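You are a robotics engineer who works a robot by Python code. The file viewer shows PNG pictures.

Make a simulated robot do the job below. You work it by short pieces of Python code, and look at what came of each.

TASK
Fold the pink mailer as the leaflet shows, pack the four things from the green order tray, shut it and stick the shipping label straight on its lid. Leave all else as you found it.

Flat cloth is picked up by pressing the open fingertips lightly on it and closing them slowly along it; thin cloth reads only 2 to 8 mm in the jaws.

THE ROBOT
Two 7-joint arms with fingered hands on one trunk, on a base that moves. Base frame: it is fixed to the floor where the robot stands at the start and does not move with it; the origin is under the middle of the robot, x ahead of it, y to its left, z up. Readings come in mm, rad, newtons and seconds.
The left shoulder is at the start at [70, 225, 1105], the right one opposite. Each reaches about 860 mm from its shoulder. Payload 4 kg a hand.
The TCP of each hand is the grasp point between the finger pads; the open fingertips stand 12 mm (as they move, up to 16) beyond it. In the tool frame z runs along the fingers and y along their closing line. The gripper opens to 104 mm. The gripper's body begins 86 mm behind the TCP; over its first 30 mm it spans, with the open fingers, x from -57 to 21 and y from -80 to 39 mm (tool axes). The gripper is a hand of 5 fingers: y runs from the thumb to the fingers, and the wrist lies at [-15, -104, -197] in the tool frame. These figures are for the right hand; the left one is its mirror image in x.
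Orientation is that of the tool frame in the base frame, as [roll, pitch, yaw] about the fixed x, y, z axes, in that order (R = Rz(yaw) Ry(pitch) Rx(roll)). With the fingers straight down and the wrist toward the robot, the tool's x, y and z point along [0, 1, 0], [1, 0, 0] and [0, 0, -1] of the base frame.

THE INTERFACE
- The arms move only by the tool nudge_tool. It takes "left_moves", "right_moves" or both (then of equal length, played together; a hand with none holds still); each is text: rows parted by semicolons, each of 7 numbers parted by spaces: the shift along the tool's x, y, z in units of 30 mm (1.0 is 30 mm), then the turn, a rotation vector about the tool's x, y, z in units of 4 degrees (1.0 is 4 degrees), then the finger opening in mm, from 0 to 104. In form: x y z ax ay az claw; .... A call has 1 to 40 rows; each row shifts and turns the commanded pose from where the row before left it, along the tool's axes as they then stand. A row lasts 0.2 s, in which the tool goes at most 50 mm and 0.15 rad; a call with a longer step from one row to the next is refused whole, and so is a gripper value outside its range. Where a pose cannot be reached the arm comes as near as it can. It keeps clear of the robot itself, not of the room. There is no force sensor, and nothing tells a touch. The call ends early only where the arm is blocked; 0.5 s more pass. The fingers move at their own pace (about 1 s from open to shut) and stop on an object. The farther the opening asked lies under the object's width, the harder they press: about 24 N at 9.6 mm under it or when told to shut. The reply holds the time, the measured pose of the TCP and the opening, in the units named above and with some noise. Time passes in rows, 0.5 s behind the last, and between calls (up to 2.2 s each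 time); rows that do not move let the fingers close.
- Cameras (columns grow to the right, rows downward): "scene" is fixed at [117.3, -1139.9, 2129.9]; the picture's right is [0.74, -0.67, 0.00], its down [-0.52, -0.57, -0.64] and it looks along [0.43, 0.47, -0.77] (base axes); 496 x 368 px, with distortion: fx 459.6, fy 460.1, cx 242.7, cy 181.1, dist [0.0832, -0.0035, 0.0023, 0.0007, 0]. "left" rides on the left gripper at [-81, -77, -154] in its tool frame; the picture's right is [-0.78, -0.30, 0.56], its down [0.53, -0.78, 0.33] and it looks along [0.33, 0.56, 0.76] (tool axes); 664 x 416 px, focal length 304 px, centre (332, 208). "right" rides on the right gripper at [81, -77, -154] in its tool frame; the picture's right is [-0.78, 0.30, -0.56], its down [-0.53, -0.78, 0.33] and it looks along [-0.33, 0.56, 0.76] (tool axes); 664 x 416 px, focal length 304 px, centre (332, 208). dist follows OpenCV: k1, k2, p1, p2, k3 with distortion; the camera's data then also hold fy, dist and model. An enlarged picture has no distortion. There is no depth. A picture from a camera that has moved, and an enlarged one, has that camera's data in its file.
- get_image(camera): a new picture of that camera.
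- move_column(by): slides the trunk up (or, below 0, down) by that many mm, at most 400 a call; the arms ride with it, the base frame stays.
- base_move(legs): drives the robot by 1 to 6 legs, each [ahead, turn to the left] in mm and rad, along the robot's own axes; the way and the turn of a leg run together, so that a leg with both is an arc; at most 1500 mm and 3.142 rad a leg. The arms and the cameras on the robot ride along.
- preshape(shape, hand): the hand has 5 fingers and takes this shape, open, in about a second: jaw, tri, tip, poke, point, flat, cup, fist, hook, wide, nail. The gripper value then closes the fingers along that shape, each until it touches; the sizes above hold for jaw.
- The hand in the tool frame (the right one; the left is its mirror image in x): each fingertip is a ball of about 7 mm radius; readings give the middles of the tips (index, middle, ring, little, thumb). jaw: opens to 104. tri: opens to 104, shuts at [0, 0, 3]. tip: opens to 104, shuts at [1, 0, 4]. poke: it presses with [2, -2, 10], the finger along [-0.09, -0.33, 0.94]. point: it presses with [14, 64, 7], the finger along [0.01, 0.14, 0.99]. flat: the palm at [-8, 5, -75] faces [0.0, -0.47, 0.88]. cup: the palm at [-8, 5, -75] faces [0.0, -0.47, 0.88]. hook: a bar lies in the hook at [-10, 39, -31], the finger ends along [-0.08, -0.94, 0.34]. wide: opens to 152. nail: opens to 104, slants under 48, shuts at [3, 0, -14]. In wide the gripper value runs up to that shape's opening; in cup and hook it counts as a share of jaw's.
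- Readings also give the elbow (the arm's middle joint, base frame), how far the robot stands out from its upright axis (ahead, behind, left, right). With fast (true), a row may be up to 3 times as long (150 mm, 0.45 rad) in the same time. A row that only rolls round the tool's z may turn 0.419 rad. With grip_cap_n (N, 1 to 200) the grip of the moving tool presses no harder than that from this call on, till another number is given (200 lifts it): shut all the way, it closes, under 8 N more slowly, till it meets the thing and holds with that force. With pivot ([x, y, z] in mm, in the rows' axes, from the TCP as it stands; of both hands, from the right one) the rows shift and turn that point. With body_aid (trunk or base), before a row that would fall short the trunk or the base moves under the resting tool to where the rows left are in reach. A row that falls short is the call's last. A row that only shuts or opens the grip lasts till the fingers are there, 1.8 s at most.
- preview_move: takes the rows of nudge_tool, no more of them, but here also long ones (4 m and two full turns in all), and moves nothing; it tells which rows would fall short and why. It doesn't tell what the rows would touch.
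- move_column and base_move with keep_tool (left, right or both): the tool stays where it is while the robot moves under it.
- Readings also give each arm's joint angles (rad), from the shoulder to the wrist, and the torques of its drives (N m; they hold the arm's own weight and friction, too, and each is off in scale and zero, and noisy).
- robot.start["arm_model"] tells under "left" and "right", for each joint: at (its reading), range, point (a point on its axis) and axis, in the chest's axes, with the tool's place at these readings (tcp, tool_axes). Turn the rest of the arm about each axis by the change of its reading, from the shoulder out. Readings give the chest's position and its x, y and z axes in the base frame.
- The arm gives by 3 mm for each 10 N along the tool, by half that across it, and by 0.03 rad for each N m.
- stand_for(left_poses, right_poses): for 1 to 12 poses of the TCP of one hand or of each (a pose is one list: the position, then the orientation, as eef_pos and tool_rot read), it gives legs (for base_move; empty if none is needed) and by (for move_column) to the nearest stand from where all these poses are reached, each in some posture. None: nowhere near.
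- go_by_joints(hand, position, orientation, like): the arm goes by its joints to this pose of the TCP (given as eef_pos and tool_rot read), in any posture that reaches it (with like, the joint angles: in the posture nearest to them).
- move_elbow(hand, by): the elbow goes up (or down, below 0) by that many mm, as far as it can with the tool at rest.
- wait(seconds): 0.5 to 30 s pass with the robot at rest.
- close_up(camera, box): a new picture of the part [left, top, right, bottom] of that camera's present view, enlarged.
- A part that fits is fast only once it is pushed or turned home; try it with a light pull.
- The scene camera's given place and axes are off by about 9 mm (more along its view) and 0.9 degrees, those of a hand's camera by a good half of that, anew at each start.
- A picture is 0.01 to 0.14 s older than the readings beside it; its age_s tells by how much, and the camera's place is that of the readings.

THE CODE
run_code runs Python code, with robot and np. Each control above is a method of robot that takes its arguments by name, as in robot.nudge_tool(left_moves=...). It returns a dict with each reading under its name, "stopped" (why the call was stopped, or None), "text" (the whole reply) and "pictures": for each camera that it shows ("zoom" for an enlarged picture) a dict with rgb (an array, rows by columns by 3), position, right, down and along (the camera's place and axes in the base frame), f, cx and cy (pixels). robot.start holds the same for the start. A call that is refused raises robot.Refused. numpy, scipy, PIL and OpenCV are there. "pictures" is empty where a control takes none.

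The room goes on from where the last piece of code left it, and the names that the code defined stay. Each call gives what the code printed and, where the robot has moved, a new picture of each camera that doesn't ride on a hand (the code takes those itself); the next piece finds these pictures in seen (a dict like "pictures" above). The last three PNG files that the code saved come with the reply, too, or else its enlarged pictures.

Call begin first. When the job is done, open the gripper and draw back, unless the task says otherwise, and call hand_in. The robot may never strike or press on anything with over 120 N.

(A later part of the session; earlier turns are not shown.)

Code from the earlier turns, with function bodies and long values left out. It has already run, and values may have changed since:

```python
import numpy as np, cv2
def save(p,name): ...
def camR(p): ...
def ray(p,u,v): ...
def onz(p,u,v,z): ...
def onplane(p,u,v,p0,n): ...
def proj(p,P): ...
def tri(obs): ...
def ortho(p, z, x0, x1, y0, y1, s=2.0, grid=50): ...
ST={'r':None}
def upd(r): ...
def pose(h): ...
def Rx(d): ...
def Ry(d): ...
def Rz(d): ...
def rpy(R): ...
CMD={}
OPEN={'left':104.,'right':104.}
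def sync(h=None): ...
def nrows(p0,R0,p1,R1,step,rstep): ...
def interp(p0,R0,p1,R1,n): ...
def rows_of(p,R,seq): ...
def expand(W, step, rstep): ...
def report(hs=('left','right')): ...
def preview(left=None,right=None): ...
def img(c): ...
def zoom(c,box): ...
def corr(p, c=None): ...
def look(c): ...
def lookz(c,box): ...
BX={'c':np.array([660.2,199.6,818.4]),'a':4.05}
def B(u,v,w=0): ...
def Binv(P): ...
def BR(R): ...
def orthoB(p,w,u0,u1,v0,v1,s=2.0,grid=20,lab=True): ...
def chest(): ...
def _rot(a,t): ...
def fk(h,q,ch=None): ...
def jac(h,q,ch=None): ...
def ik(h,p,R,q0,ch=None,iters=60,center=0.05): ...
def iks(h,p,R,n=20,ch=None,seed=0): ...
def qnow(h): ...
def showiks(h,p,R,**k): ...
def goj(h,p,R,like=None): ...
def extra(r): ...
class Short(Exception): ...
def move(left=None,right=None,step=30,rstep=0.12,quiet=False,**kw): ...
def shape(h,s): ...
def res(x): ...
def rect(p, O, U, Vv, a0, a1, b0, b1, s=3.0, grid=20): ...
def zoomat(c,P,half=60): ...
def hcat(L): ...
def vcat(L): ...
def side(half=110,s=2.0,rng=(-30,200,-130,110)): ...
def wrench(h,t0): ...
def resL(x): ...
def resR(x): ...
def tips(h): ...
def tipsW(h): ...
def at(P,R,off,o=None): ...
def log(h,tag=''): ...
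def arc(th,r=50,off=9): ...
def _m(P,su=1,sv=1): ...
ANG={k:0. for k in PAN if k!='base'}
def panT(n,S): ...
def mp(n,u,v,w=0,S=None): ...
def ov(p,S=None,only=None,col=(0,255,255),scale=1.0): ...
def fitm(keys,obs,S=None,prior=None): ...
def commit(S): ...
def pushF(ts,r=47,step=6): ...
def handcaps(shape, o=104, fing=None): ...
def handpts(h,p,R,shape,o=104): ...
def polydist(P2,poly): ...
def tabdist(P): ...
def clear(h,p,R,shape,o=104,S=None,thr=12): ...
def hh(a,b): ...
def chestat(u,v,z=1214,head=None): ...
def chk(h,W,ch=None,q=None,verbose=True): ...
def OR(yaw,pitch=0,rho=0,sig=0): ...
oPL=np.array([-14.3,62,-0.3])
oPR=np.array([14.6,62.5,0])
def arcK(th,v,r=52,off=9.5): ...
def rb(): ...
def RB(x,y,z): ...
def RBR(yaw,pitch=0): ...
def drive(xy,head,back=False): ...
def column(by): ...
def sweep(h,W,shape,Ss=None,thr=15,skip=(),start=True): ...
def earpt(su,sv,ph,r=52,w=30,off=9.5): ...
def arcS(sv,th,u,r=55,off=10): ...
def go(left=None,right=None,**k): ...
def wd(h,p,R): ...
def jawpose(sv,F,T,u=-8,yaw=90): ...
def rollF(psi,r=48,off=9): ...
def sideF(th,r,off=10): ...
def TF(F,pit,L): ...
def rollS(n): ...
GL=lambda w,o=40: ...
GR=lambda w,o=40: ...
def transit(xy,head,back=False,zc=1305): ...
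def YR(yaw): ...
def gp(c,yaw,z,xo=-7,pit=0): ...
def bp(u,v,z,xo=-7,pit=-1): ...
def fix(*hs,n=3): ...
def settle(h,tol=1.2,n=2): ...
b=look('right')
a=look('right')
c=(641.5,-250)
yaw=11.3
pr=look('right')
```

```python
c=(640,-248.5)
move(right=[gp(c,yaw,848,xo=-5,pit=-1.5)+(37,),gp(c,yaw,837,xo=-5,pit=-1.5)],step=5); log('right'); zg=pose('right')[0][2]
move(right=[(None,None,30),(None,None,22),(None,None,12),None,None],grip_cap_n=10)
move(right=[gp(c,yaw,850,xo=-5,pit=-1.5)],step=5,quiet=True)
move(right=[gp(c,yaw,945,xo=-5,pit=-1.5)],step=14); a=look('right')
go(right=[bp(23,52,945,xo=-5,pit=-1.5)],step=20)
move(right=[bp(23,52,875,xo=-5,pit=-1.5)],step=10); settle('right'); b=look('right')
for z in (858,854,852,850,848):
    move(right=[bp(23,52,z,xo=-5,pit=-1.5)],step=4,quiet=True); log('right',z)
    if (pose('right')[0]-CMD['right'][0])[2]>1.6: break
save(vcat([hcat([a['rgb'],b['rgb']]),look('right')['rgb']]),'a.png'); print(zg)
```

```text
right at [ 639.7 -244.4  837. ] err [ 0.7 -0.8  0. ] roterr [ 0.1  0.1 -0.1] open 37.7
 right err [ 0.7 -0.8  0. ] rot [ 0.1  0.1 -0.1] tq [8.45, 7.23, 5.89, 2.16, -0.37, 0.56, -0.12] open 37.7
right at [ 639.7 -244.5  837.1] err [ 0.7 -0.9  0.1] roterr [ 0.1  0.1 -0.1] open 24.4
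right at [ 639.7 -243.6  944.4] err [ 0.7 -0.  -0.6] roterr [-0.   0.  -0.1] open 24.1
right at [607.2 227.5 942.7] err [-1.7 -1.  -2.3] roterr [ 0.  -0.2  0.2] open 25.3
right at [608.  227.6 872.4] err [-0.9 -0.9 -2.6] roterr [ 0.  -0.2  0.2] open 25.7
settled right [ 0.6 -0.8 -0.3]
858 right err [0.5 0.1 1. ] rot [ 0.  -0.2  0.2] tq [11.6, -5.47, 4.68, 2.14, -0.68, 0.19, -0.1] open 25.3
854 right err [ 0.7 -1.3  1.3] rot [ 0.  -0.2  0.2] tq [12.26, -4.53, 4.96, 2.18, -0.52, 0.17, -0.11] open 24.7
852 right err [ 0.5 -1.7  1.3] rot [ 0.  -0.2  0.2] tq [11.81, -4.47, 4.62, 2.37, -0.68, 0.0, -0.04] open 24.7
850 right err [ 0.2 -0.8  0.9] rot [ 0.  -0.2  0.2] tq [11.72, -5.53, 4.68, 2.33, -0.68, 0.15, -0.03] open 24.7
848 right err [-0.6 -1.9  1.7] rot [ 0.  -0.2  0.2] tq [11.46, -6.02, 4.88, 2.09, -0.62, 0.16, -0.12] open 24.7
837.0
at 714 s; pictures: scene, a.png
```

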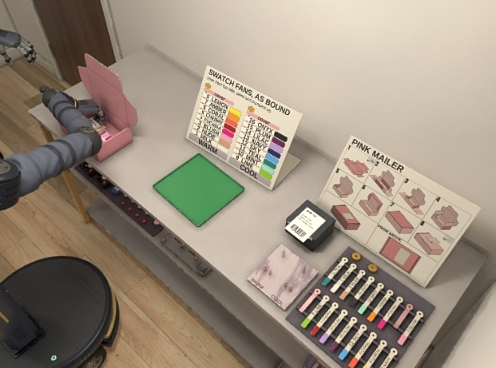

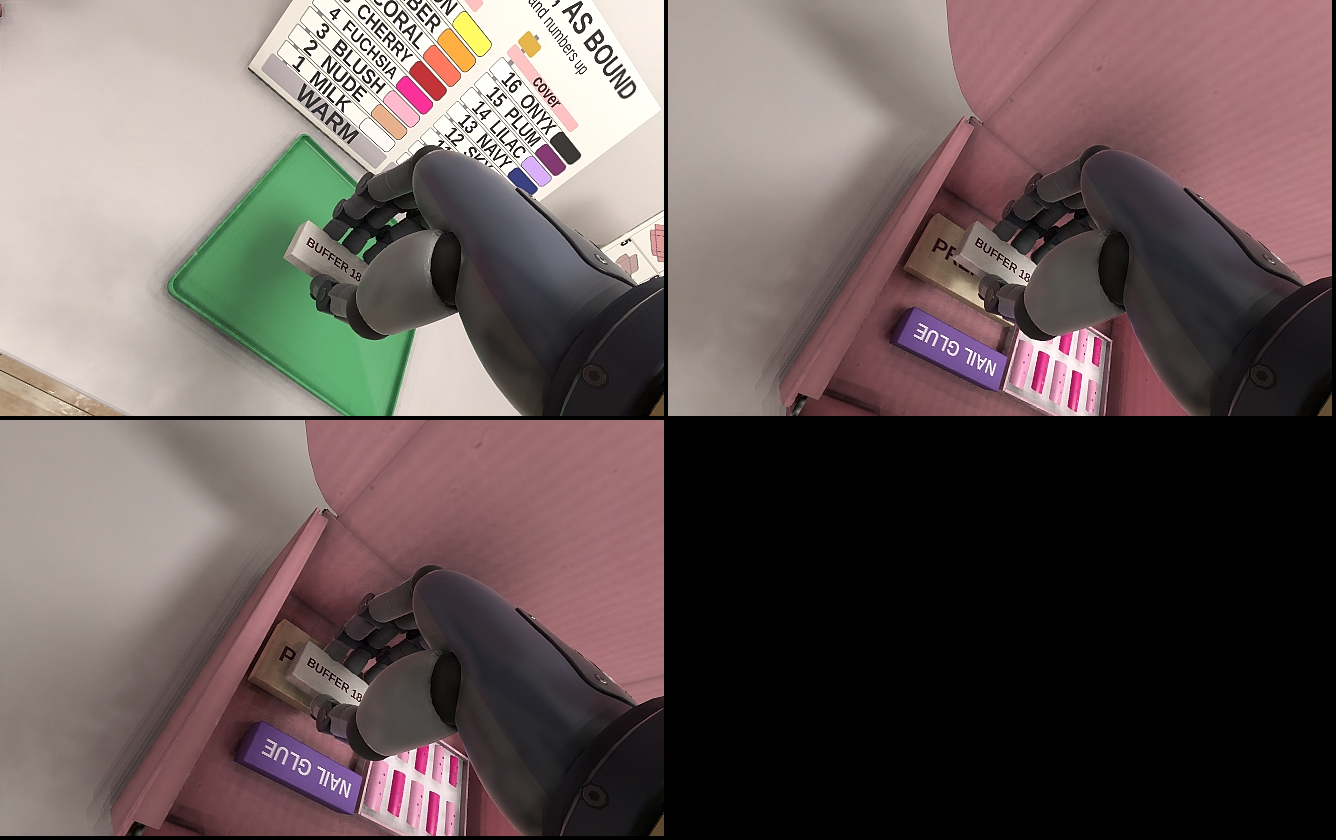

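```python
move(right=[bp(23,52,846,xo=-5,pit=-1.5)],step=2,quiet=True); log('right')
move(right=[(None,None,30),(None,None,36),None,None],quiet=True)
move(right=[bp(23,52,875,xo=-5,pit=-1.5),bp(10,52,950)],step=10)
go(right=[(B(-30,-110,150),OR(50,-5),60)])
pr=look('right'); pl=look('left'); save(hcat([ov(pl),ov(pr)]),'a.png'); save(orthoB(pr,14,-90,90,-130,130,3,20),'b.png')
```

```text
right err [ 1.1 -0.6  1.5] rot [ 0.  -0.1  0. ] tq [11.44, -5.55, 4.48, 2.15, -0.62, 0.13, -0.13] open 24.7
right at [596.1 230.7 949.9] err [ 0.3  1.1 -0.1] roterr [-0.3 -0.4  0.1] open 36.1
right at [569.2  58.9 973.9] err [1.4 0.7 2.2] roterr [-0.3 -0.1  0.4] open 58.2
at 721 s; pictures: scene, a.png, b.png
```

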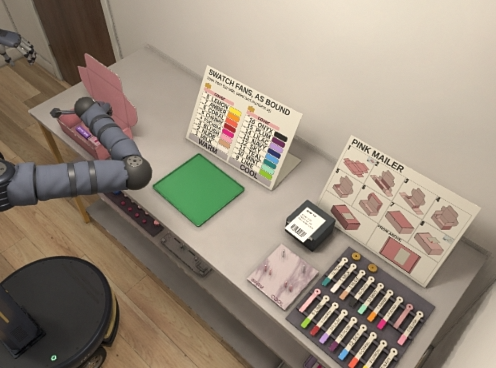

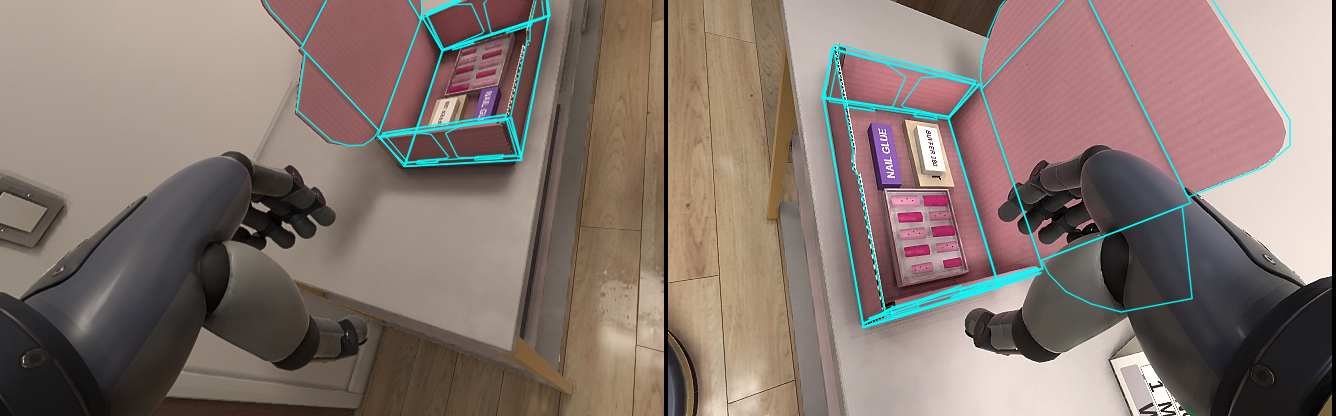

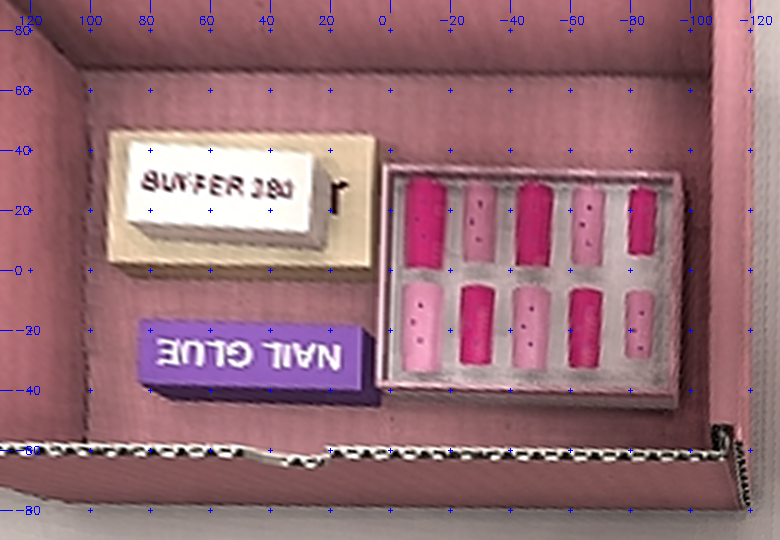

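```python
go(right=[(B(-90,-260,215),OR(30),60)],left=[(B(-90,200,230),OR(-30),60)])
transit(B(-450,0),BX['a'])
go(left=[(B(-40,230,260),OR(-55,-15),60)],right=[(B(-40,-230,260),OR(55,-15),60)])
pl=look('left'); pr=look('right'); save(hcat([ov(pl),ov(pr)]),'a.png'); print(Binv(ST['r']['chest position']))
```

```text
left at [ 487.9  363.7 1048.7] err [ 1.8  0.6 -3. ] roterr [-0.   0.3  0.1] open 58.7
right at [ 521.6  -96.2 1038.3] err [ 3.  -0.5  1.6] roterr [ 0.2 -0.1  0.5] open 58.2
chest [91.3, 7.1, 1302.6]
left at [ 549.  254. 1172.] err [-0.  -2.9  2. ] roterr [ 0.3 -0.4 -0.1] open 58.7
right at [ 577.6 -182.3 1172.8] err [ 0.9 -0.   2.8] roterr [-0.2  0.1 -0.1] open 58.2
None [134.9, 134.5, 0.093] [546.0, 270.0, 588.0, 591.0]
left at [ 533.2  395.8 1082.4] err [-0.7 -0.8  0.7] roterr [-0.   0.1 -0. ] open 58.7
right at [ 566.8  -61.2 1082.5] err [0.5 1.1 0.8] roterr [-0.  -0.5  0. ] open 58.2
[-454.8    1.1  481.7]
at 737 s; pictures: scene, a.png
```

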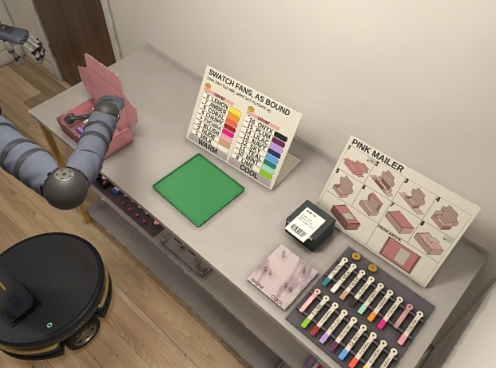

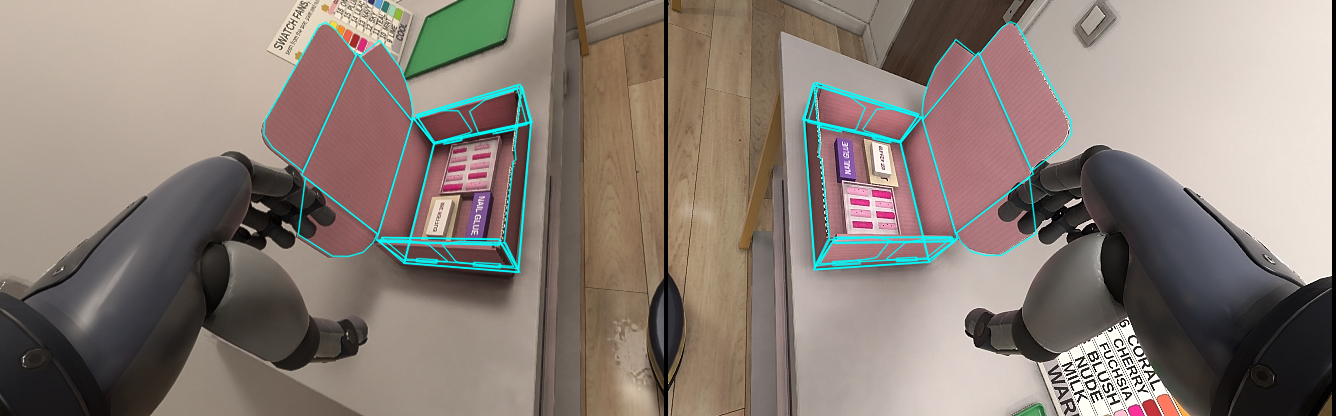

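```python
shape('left','point'); OPEN['left']=0
def wingpt(sv,ph,a=102,r=46):
    n='wL' if sv>0 else 'wR'; return mp(n,150+a,sv*(109.5+r),-10.5,{n:ph})
def toppinch(v,d=0,o=40): return (mp('tuck',307+d,v,-1.5),OR(0,5),o)
phw=[-15,0,25,50,75,100,112,122]
def wingpath(sv):
    o=oPL if sv>0 else oPR
    pre=[at(B(20,sv*235,200),OR(-sv*80,-20),o),at(B(115,sv*215,185),OR(-sv*92,-22),o),at(B(118,sv*170,178),OR(-sv*95,-25),o)]
    W=pre+[at(wingpt(sv,ph),OR(-sv*np.interp(ph,[0,122],[95,72]),-25),o) for ph in phw]
    return W,[{('wL' if sv>0 else 'wR'):0}]*3+[{('wL' if sv>0 else 'wR'):max(0,ph)} for ph in phw]
WW,SW=wingpath(1)
sweep('left',WW,'point',SW,skip=('f0_2',)); chk('left',WW); print(preview(left=WW))
WP=[(B(0,-120,330),OR(30,0),40),toppinch(52,85),toppinch(52)]
sweep('right',WP,'jaw',[{},{},{'wL':125}]); chk('right',WP); print(preview(right=WP))
print([hh((w[0],w[1],'point'),(WP[-1][0],WP[-1][1],'jaw',0)) for w in WW])
```

```text
left point 0.0 [[-14.0, 66.9, -2.8], [10.2, -7.9, -54.6], [25.6, -11.1, -57.4], [38.3, -9.9, -61.0], [-17.3, 33.1, -26.9]]
0 
1 
2 wL/f0_1:14
3 wL/f0_1:11 wL/f0_0:13
4 wL/f0_1:-1 wL/f0_0:4 wL/th2:13
5 wL/f0_1:-0 wL/f0_0:5 wL/th2:14
6 wL/f0_1:0 wL/f0_0:10
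7 wL/f0_1:1
8 wL/f0_1:2
9 wL/f0_1:3
10 wL/f0_1:3
   [0.53, 1.06, -0.59, 1.54, 2.09, -1.23, -1.36] e 0.0 m 0.77 elbowB [-296.  512.  342.]
   [1.0, 0.63, -0.85, 0.76, 2.03, -1.58, -1.69] e 0.0 m 0.43 elbowB [-155.  415.  345.]
   [1.01, 0.52, -0.84, 0.69, 2.03, -1.59, -1.72] e 0.0 m 0.42 elbowB [-139.  386.  336.]
   [0.97, 0.52, -0.82, 0.76, 2.01, -1.54, -1.68] e 0.0 m 0.46 elbowB [-143.  384.  326.]
   [0.93, 0.56, -0.81, 0.85, 2.02, -1.53, -1.65] e 0.0 m 0.48 elbowB [-156.  397.  321.]
   [0.78, 0.66, -0.69, 1.11, 1.98, -1.42, -1.51] e 0.0 m 0.58 elbowB [-195.  424.  300.]
   [0.63, 0.71, -0.58, 1.33, 1.92, -1.32, -1.38] e 0.0 m 0.68 elbowB [-230.  438.  283.]
   [0.5, 0.72, -0.5, 1.5, 1.84, -1.22, -1.25] e 0.0 m 0.78 elbowB [-258.  443.  268.]
   [0.42, 0.72, -0.46, 1.63, 1.75, -1.13, -1.13] e 0.0 m 0.88 elbowB [-276.  441.  256.]
   [0.39, 0.7, -0.44, 1.68, 1.69, -1.09, -1.07] e 0.0 m 0.84 elbowB [-281.  437.  250.]
   [0.37, 0.69, -0.44, 1.71, 1.65, -1.05, -1.02] e 0.0 m 0.81 elbowB [-284.  434.  246.]
every row is in reach
left fingertips at the last pose, as now bent (base frame): [[634.0, 264.0, 1003.0], [623.0, 355.0, 1021.0], [635.0, 364.0, 1020.0], [646.0, 371.0, 1025.0], [615.0, 300.0, 1013.0]]
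0 
1 
2 tuck/palm:14
   [1.57, 0.98, -1.4, 2.29, 1.2, -1.26, 0.86] e 0.0 m 0.23 elbowB [-173. -480.  485.]
   [1.78, 0.21, -1.71, 1.59, 1.21, -1.38, 1.46] e 0.0 m 0.61 elbowB [ -58. -263.  546.]
   [1.57, 0.21, -1.71, 1.61, 1.0, -1.37, 1.53] e 0.0 m 0.61 elbowB [ -52. -264.  478.]
every row is in reach
right fingertips at the last pose, as now bent (base frame): [[721.0, 238.0, 1044.0], [722.0, 220.0, 1044.0], [724.0, 204.0, 1048.0], [729.0, 190.0, 1060.0], [647.0, 227.0, 1051.0]]
['palm-cam:167', 'f0_1-f0_2:145', 'f0_1-f0_2:104', 'f0_1-f0_2:88', 'f0_1-f0_2:91', 'f0_1-f0_2:93', 'f0_1-f0_2:90', 'f0_1-th2:81', 'f0_1-th2:68', 'f0_1-th2:61', 'f0_1-th2:55']
at 738 s; pictures: scene
```

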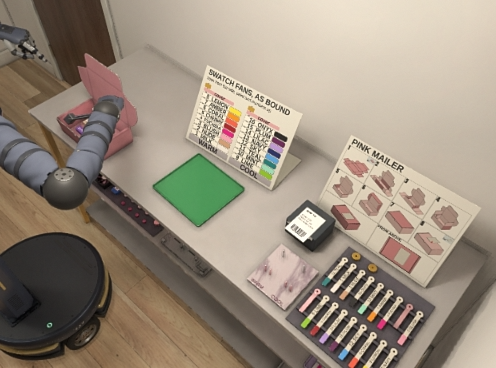

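```python
go(right=WP[:2],step=25); settle('right'); a=look('left')
move(right=WP[2:],step=10)
move(right=[(None,None,20),(None,None,0),None,None],grip_cap_n=200); log('right')
go(left=WW[:4],step=18); settle('left')
pl=look('left'); save(hcat([ov(a),ov(pl)]),'a.png')
```

```text
right at [ 691.7  231.6 1136.4] err [-0.7  2.2  1.8] roterr [-0.1 -0.3  0. ] open 41.1
settled right [ 0.1  0.9 -0.8]
right at [ 687.2  229.  1050. ] err [2.5 0.2 0.1] roterr [-0.1 -0.3  0.1] open 41.1
right at [ 687.4  229.  1049.9] err [ 2.7  0.2 -0. ] roterr [-0.  -0.2  0.2] open 0.1
 right err [ 2.7  0.2 -0. ] rot [-0.  -0.2  0.2] tq [12.86, 0.23, 6.32, 1.34, -0.56, 0.21, -0.02] open 0.1
left at [709.2 384.1 966.4] err [ 0.9 -0.8 -0.4] roterr [0.3 0.3 0.1] open 96.1
settled left [0.5 0.2 1.1]
at 757 s; pictures: scene, a.png
```

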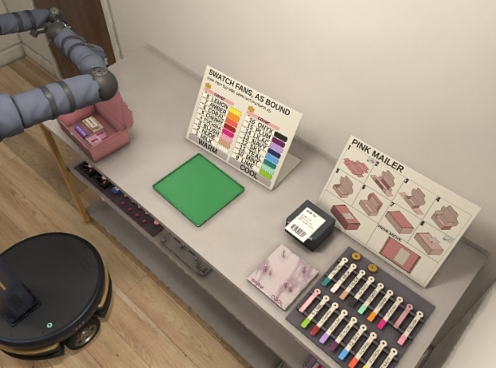

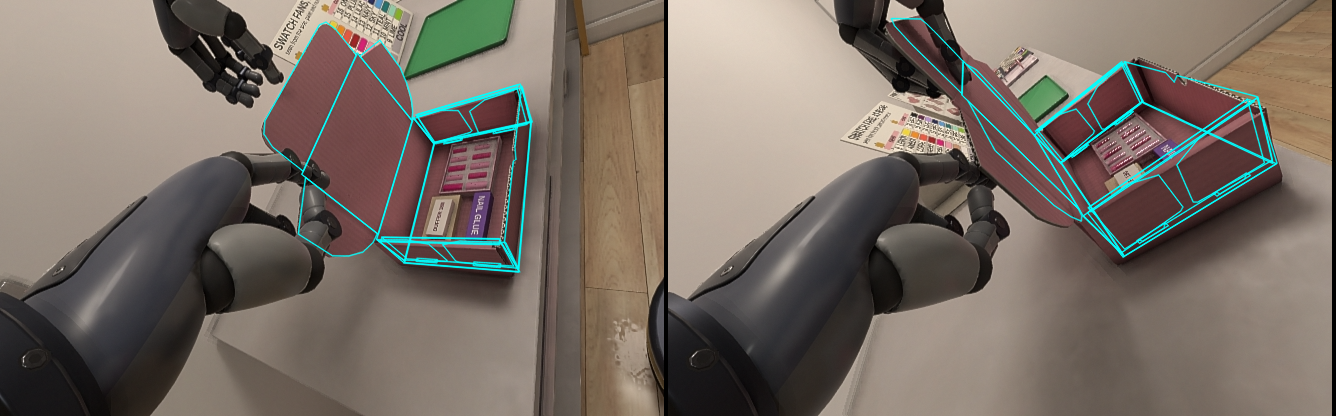

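```python
za=lookz('left',[370,40,650,280]); pr=look('right'); save(za,'a.png'); save(ov(pr,scale=1.4),'b.png'); print(tips('right'))
```

```text
[[  5.8   5.5   4.2]
 [-10.3   3.8   3.1]
 [-28.1   3.6  -0.2]
 [-42.5   1.8 -11.7]
 [  0.9  -7.8   3.1]]
at 757 s; pictures: a.png, b.png
```

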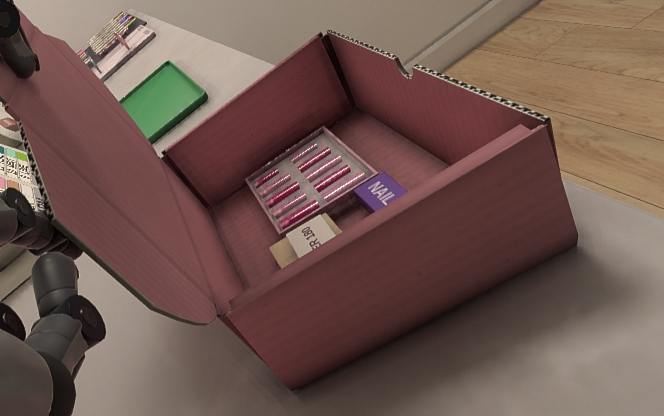

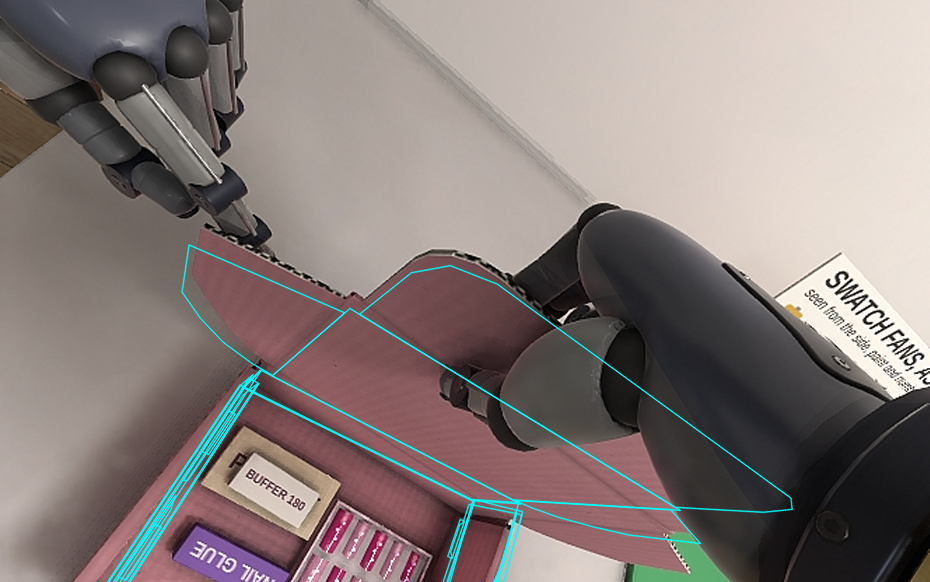

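```python
O=[(za,'base',(78,122),(295,390)),(za,'base',(-78,122),(577,244)),(za,'oL',(78,194.5),(222,314)),(za,'oL',(-78,194.5),(545,128)),(za,'F',(-149.5,-118),(328,33)),(za,'K',(150,-118),(164,154)),(pr,'wL',(272,173.5),(146,163)),(pr,'lid',(299,109.5),(255,213)),(pr,'K',(150,118),(184,261))]
S=fitm(['du','dv','da','lid'],O); commit(S)
save(hcat([ov(za),ov(pr)]),'a.png')
WW,SW=wingpath(1)
move(left=WW[3:6],step=5); a=look('right'); a2=look('left')
save(hcat([ov(a2,SW[5]),ov(a,SW[5])]),'b.png')
```

```text
{'du': -2.2, 'dv': 10.7, 'da': -5.5, 'lid': 1.4} res mm [-3.2 -1.5  3.  -2.7  2.6 -1.8 -0.1 -2.7 -0.  -5.  -4.6 -0.6 -0.7 -2.7 -2.4 -0.2  4.8 -6.9]
left at [687.1 391.2 971.4] err [0.4 1.8 1.7] roterr [0.2 0.1 0.2] open 0.0
at 759 s; pictures: scene, a.png, b.png
```

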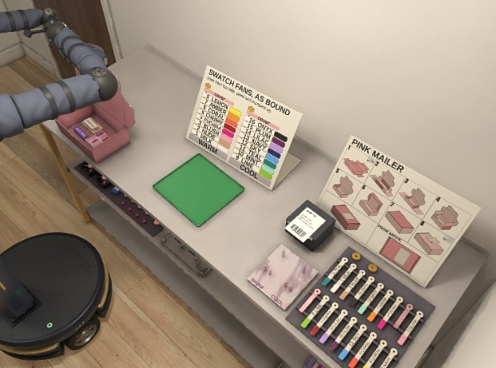

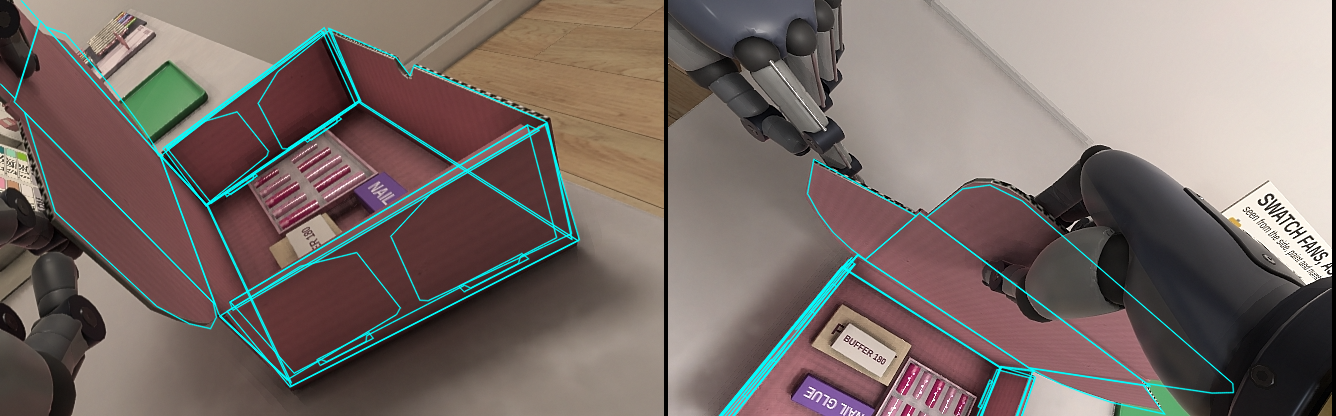

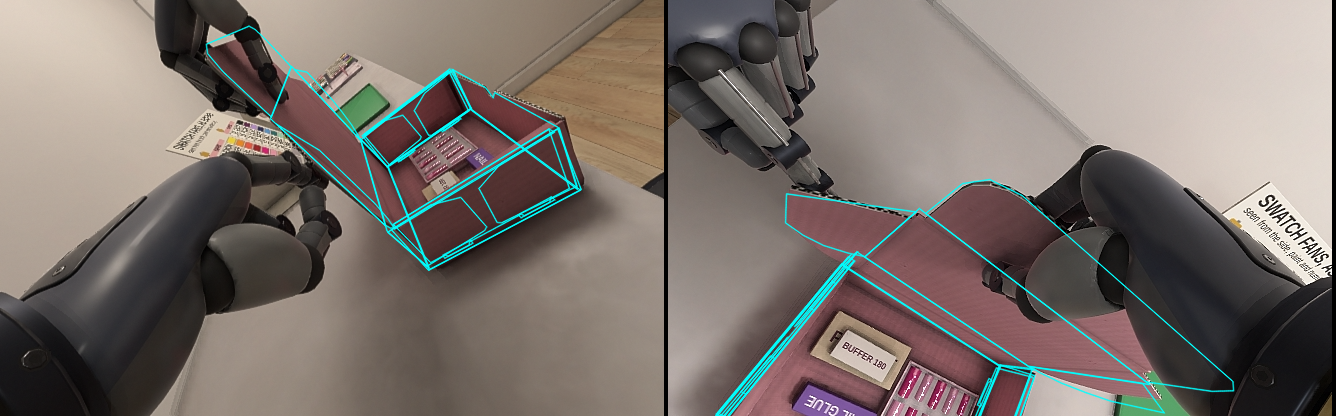

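```python
move(left=WW[6:8],step=5); a=look('right'); a2=look('left')
save(hcat([ov(a2,SW[7]),ov(a,SW[7])]),'a.png')
```

```text
left at [645.5 370.5 972.9] err [-0.1  3.   1.2] roterr [-0.   0.1  0.4] open 96.1
at 762 s; pictures: scene, a.png
```

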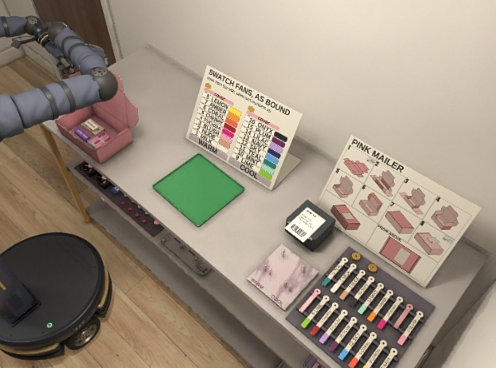

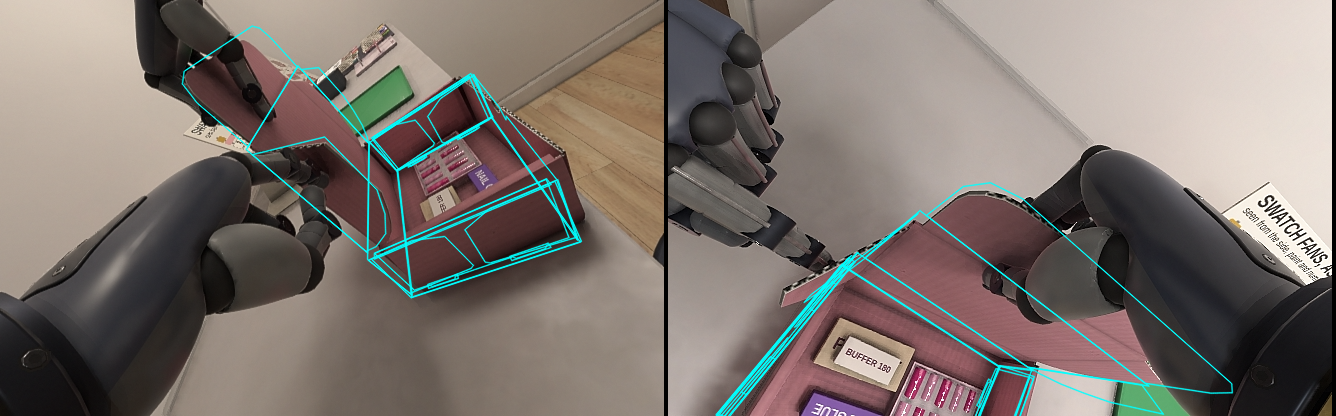

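```python
za=lookz('left',[330,60,610,310]); zb=lookz('right',[90,150,450,376]); save(hcat([za['rgb'],zb['rgb']]),'a.png')
```

```text
at 762 s; pictures: a.png
```

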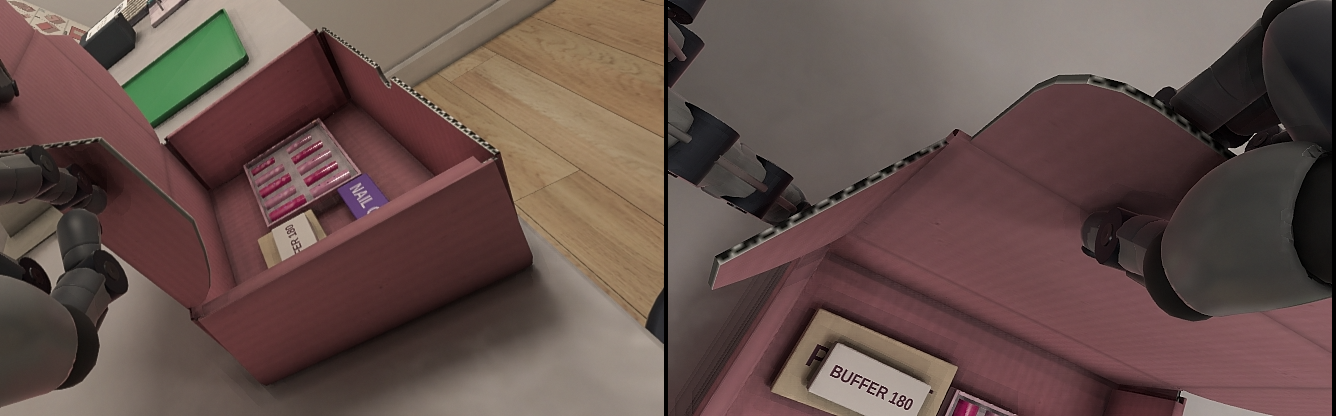

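```python
O=[(za,'base',(78,122),(266,384)),(za,'base',(-78,122),(532,264)),(za,'oL',(78,194.5),(196,316)),(za,'oL',(-78,194.5),(497,157)),(za,'F',(-149.5,-118),(324,31)),(za,'K',(150,-118),(162,143)),(za,'wL',(272,173.5),(100,139)),(za,'wL',(215,173.5),(194,218)),(zb,'wL',(272,173.5),(47,260)),(zb,'wL',(215,173.5),(44,287)),(zb,'lid',(299,109.5),(289,131)),(zb,'K',(150,-118),(511,392))]
S=fitm(['du','dv','da','lid','wL','pitch','dw','roll'],O,{'wL':70},prior={'pitch':3,'dw':3,'roll':3})
commit(S); ANG['wL']=0
W2=[at(wingpt(1,ph),OR(-np.interp(ph,[0,122],[95,72]),-25),oPL) for ph in (80,95,110,122)]
move(left=W2,step=4); a=look('right'); a2=look('left')
save(hcat([ov(a2,{'wL':118}),ov(a,{'wL':118})]),'a.png')
```

```text
{'du': 0.1, 'dv': -12.0, 'da': 6.8, 'lid': -2.0, 'wL': 56.1, 'pitch': -0.7, 'dw': -2.2, 'roll': 0.4} res mm [-2.   0.3  3.5 -0.2  2.2 -0.3 -0.3  1.7  0.6 -1.4  0.5 -1.1  0.4 -2.7  1.2  0.9  1.5 -0.5  0.3 -2.2  0.1  1.4  2.4 -3.8]
left at [619.  324.8 976.2] err [-2.4  1.3  2.3] roterr [-0.1 -0.2  0.1] open 96.1
at 766 s; pictures: scene, a.png
```

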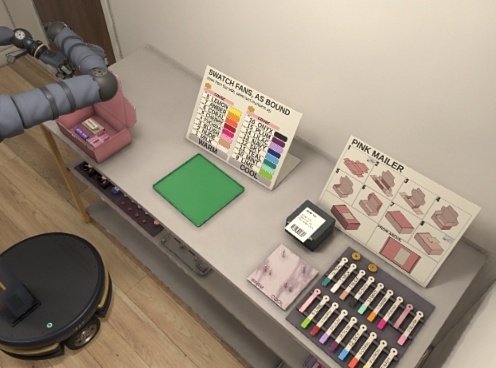

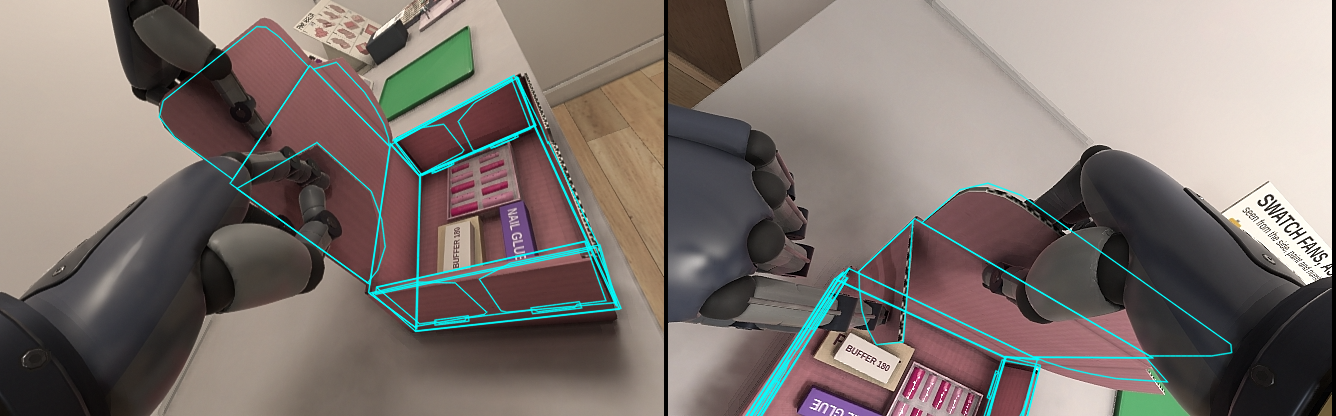

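```python
move(left=[W2[2],W2[1],W2[0],at(wingpt(1,55),OR(-85,-25),oPL),at(B(20,215,200),OR(-80,-20),oPL)],step=8)
a=look('right')
move(right=[(None,None,20),(None,None,40),None],quiet=True)
move(right=[toppinch(52,85)],step=12)
go(right=[(B(-10,-100,330),OR(30,0),40),(B(-40,-230,260),OR(55,-15),60)],left=[(B(-20,260,230),OR(-65,-18)),(B(-40,230,260),OR(-55,-15))])
pl=look('left'); pr=look('right'); save(hcat([ov(pl,{'wL':80}),ov(pr,{'wL':80})]),'a.png'); save(ov(a,{'wL':80}),'b.png')
```

```text
left at [ 584.9  445.1 1001.9] err [-0.2  0.8  1.7] roterr [ 0.1  0.1 -0.2] open 0.0
right at [ 696.9  230.3 1132.7] err [ 0.7 -0.7 -0.9] roterr [-0.1 -0.3 -0.2] open 39.9
left at [ 524.9  393.4 1082.2] err [-0.7 -0.4  0.5] roterr [-0.1 -0.1  0.2] open 0.0
right at [ 568.7  -64.8 1080.7] err [ 0.2 -0.6 -1. ] roterr [ 0.1  0.2 -0.1] open 58.6
at 778 s; pictures: scene, a.png, b.png
```

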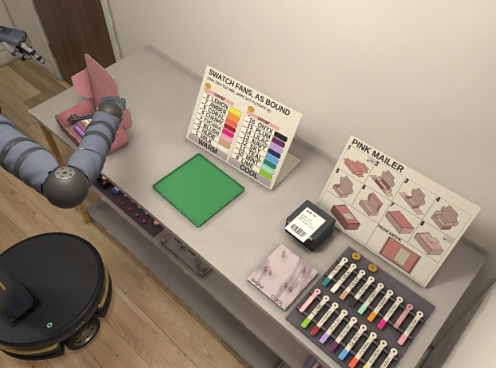

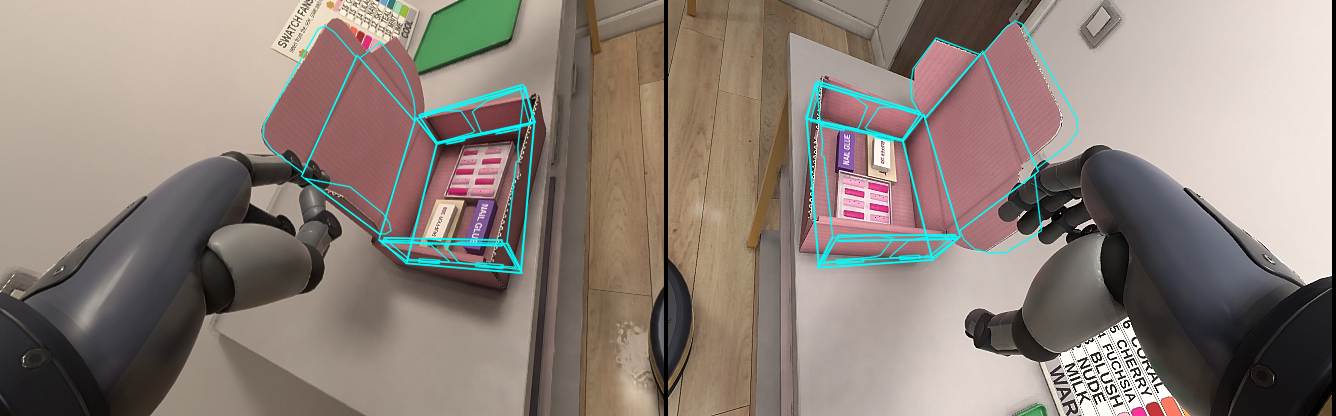

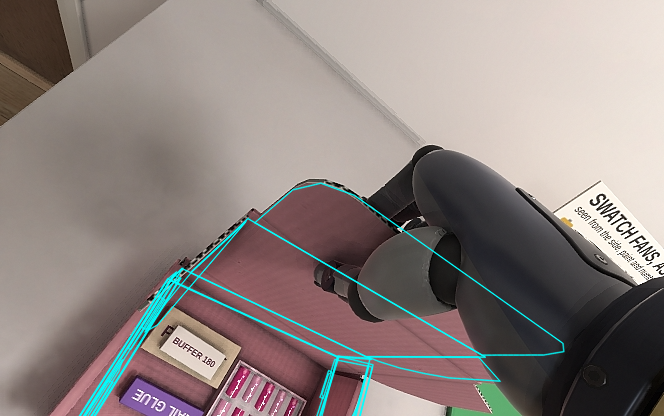

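```python
za=lookz('left',[240,10,580,300]); zb=lookz('right',[110,10,430,280]); save(za,'a.png'); save(zb,'b.png')
```

```text
at 778 s; pictures: a.png, b.png
```

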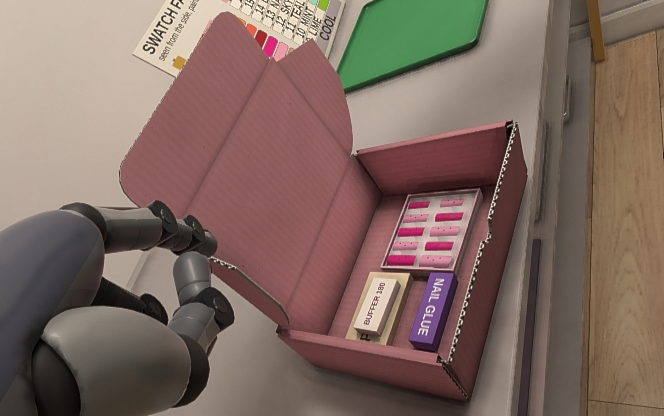

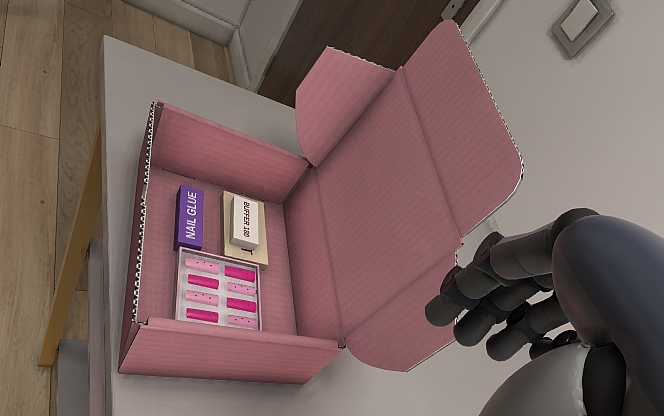

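```python
O=[(za,'F',(-149.5,-118),(514,122)),(za,'F',(-149.5,118),(441,360)),(za,'K',(150,-118),(354,152)),(za,'K',(150,118),(279,331)),(za,'base',(-78,122),(466,400)),(za,'lid',(299,-109.5),(274,58)),(za,'wR',(272,-173.5),(312,39)),(za,'wL',(215,173.5),(288,317)),
(zb,'F',(-149.5,118),(153,103)),(zb,'F',(-149.5,-118),(134,318)),(zb,'K',(150,-118),(343,346)),(zb,'K',(150,118),(309,165)),(zb,'base',(-78,-122),(119,372)),(zb,'base',(78,-122),(303,384)),(zb,'lid',(299,109.5),(402,67)),(zb,'lid',(299,-109.5),(462,241)),(zb,'wL',(272,173.5),(327,47)),(zb,'wL',(215,173.5),(296,91)),(zb,'wR',(215,-173.5),(405,372))]
S=fitm(['du','dv','da','lid','wL','K','F','wR'],O,{'wL':80}); commit(S); print(BX)
save(hcat([ov(za),ov(zb)]),'a.png')
```

```text
{'du': -1.9, 'dv': 12.7, 'da': -7.3, 'lid': -2.9, 'wL': 78.4, 'K': 87.9, 'F': 86.7, 'wR': -3.4} res mm [  2.1  -0.9   5.1   1.    2.   -1.4  -0.2  -0.3   3.6   1.    1.2  -4.6  -1.4  -6.2  -3.6 -10.1   5.5  -4.    2.9   0.6   1.6  -1.1   8.3  -4.8  -0.3  -1.2
   4.2  -1.1   0.   -4.8   0.4  -0.5   2.5  -7.9   0.5  -4.4   2.9  -0.7]
{'c': array([583.8, 181. , 821.7]), 'a': -1.9500000000000002}
at 778 s; pictures: a.png
```

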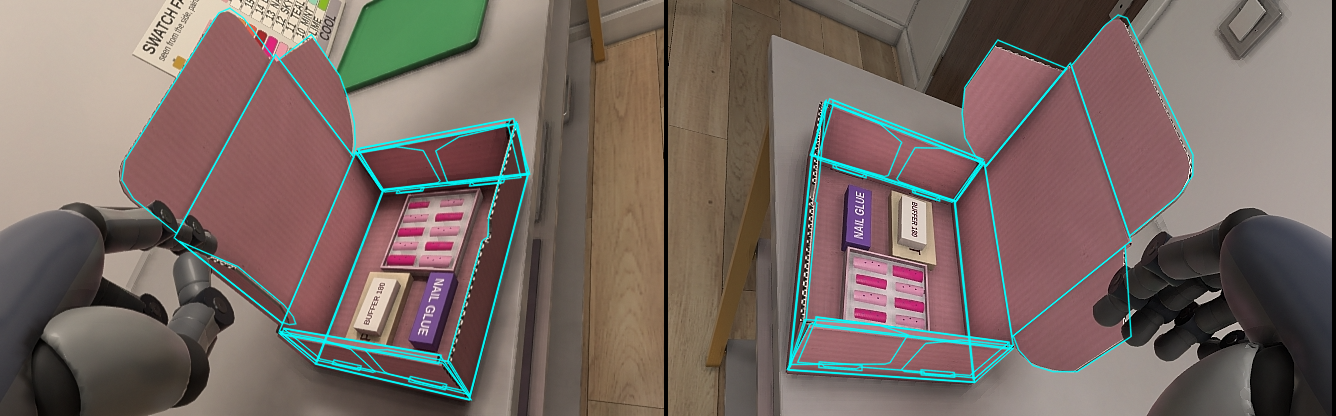

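```python
ANG['wR']=0
shape('left','jaw'); shape('right','point'); OPEN['right']=0
def toppinch(v,d=0,o=40,y=0): return (mp('tuck',307+d,v,-1.5),OR(y,5),o)
WP=[(B(0,120,335),OR(-30,0),40),toppinch(-52,85,y=-6),toppinch(-52,y=-6)]
sweep('left',WP,'jaw'); WW,SW=wingpath(-1); sweep('right',WW,'point',SW,skip=('f0_2',),thr=8); print(preview(right=WW))
go(left=WP[:2],step=25); settle('left')
move(left=WP[2:],step=10)
move(left=[(None,None,20),(None,None,0),None,None],grip_cap_n=200); log('left'); print(tips('left'))
go(right=WW[:3],step=18); settle('right')
pl=look('left'); pr=look('right'); save(hcat([ov(pl),ov(pr)]),'a.png')
```

```text
left jaw 92.6 [[-6.8, 58.9, 2.8], [11.2, 49.7, 4.7], [27.3, 51.1, 2.4], [42.4, 46.8, -14.4], [-1.9, -52.9, 4.2]]
right point 96.3 [[14.7, 62.9, -0.9], [-9.9, -7.5, -51.8], [-25.8, -9.8, -59.1], [-37.6, -11.3, -58.4], [19.6, 32.9, -26.1]]
0 
1 
2 tuck/palm:14
0 
1 
2 
3 
4 wR/f0_1:-0 wR/f0_0:4
5 wR/f0_1:-0 wR/f0_0:5
6 wR/f0_1:1
7 wR/f0_1:2
8 wR/f0_1:3
9 wR/f0_1:3
10 wR/f0_1:3
every row is in reach
right fingertips at the last pose, as now bent (base frame): [[627.0, 86.0, 1000.0], [619.0, -5.0, 1022.0], [632.0, -14.0, 1025.0], [642.0, -20.0, 1030.0], [610.0, 48.0, 1010.0]]
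left at [ 684.3  123.7 1136.4] err [ 0.8 -1.9  1.5] roterr [0.1 0.1 0.1] open 40.2
settled left [-0.2 -1.  -0.1]
left at [ 676.3  127.5 1051.3] err [0.2 1.7 1.1] roterr [0.1 0.1 0.1] open 40.2
left at [ 676.3  127.4 1051.1] err [0.2 1.6 0.9] roterr [ 0.1 -0.1 -0. ] open 0.0
 left err [0.2 1.6 0.9] rot [ 0.1 -0.1 -0. ] tq [15.53, -1.27, 7.67, 4.89, -0.61, 0.51, 0.17] open 0.0
[[ -7.5   6.1   4.8]
 [ 11.1   3.4   2.7]
 [ 27.2   2.5   0.6]
 [ 42.9   1.8 -11.5]
 [ -1.1  -6.8   1.7]]
right at [712.2 -47.7 974.9] err [-1.3  1.   1.6] roterr [-0.  -0.2  0.1] open 96.3
settled right [-0.6 -0.2 -0.5]
at 800 s; pictures: scene, a.png
```

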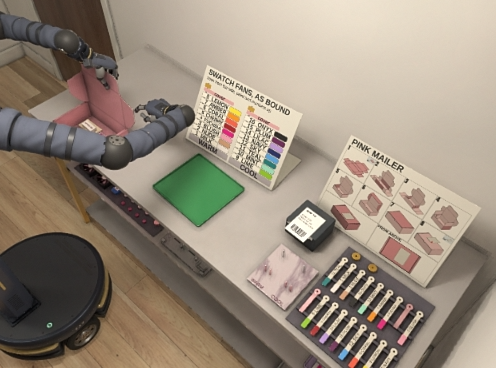

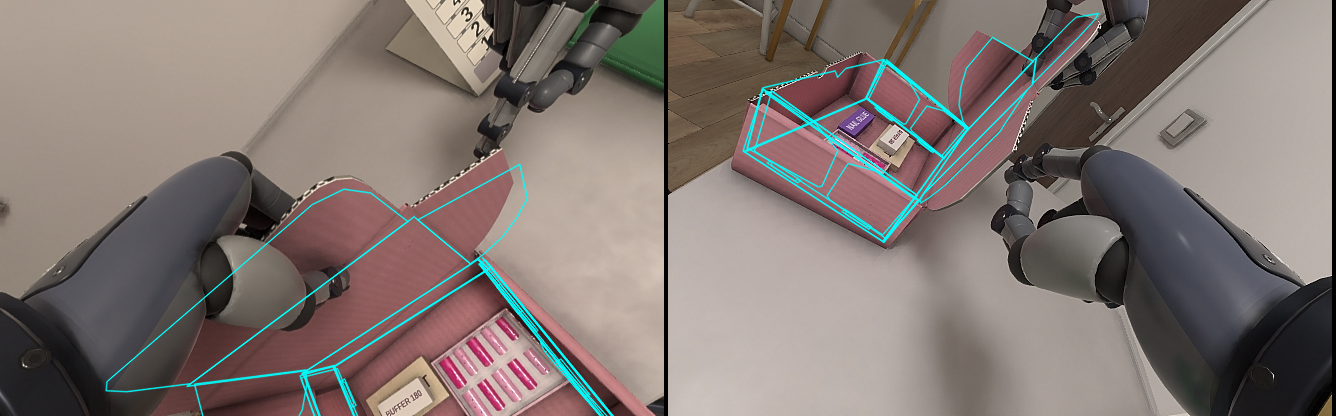

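```python
move(right=WW[3:8]+[at(wingpt(-1,95),OR(77,-25),oPR)],step=5)
pl=look('left'); pr=look('right'); save(hcat([ov(pl,{'wR':92}),ov(pr,{'wR':92})]),'a.png')
```

```text
right at [622.    4.3 971.5] err [ 0.6 -1.6 -1.7] roterr [ 0.1  0.2 -0. ] open 0.0
at 806 s; pictures: scene, a.png
```

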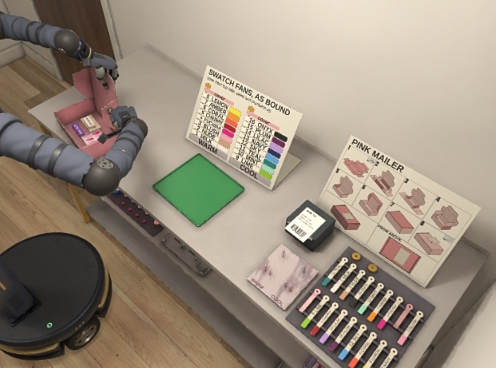

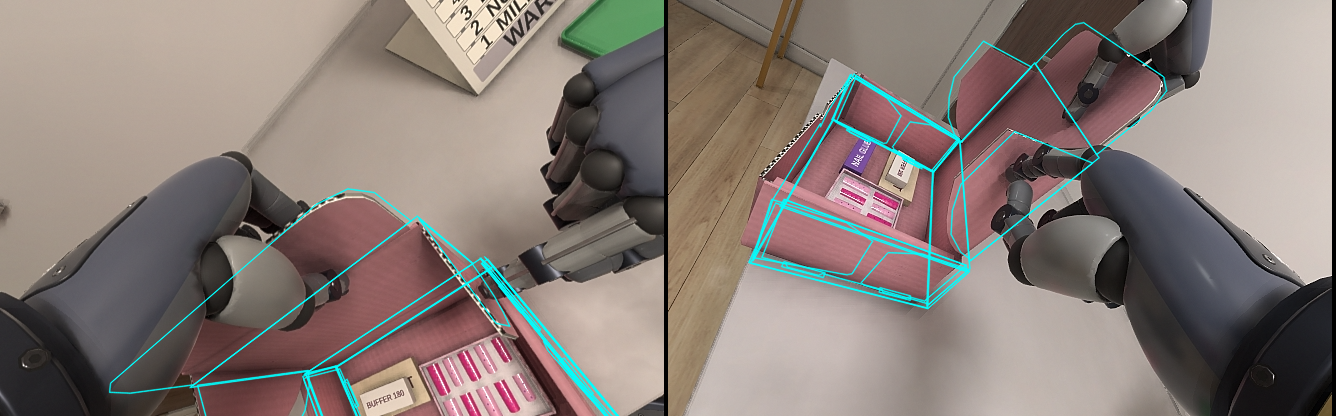

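```python
W2=[at(wingpt(-1,ph),OR(np.interp(ph,[0,122],[95,72]),-25),oPR) for ph in (80,95,108,119,128)]
move(right=W2[2:],step=4); a=look('left')
move(right=W2[::-1][1:]+[at(wingpt(-1,55),OR(85,-25),oPR),at(B(20,-215,200),OR(80,-20),oPR)],step=8)
move(left=[(None,None,20),(None,None,40),None],quiet=True)
move(left=[toppinch(-52,85,y=-6)],step=12)
go(left=[(B(-10,100,335),OR(-30,0),40),(B(-40,230,260),OR(-55,-15),60)],right=[(B(-20,-260,230),OR(65,-18)),(B(-40,-230,260),OR(55,-15))])
za=lookz('left',[240,10,580,300]); zb=lookz('right',[90,10,430,300]); save(za,'a.png'); save(zb,'b.png'); save(ov(a,{'wR':122}),'c.png')
```

```text
right at [622.3  29.9 971.7] err [ 0.7 -2.5 -1.1] roterr [ 0.2 -0.   0.1] open 96.0
right at [600.4 -96.9 999.4] err [ 1.8 -1.8 -0.9] roterr [0.2 0.  0.2] open 96.0
left at [ 683.4  124.6 1136.2] err [-0.1 -1.   1.3] roterr [ 0.1  0.  -0.1] open 40.8
left at [ 548.8  411.8 1082.8] err [-2.8 -0.4  1.1] roterr [ 0.1 -0.  -0.1] open 58.9
right at [ 536.1  -50.  1080.8] err [ 0.1 -2.5 -0.9] roterr [ 0.1 -0.2  0.1] open 96.0
at 821 s; pictures: scene, a.png, b.png, c.png
```

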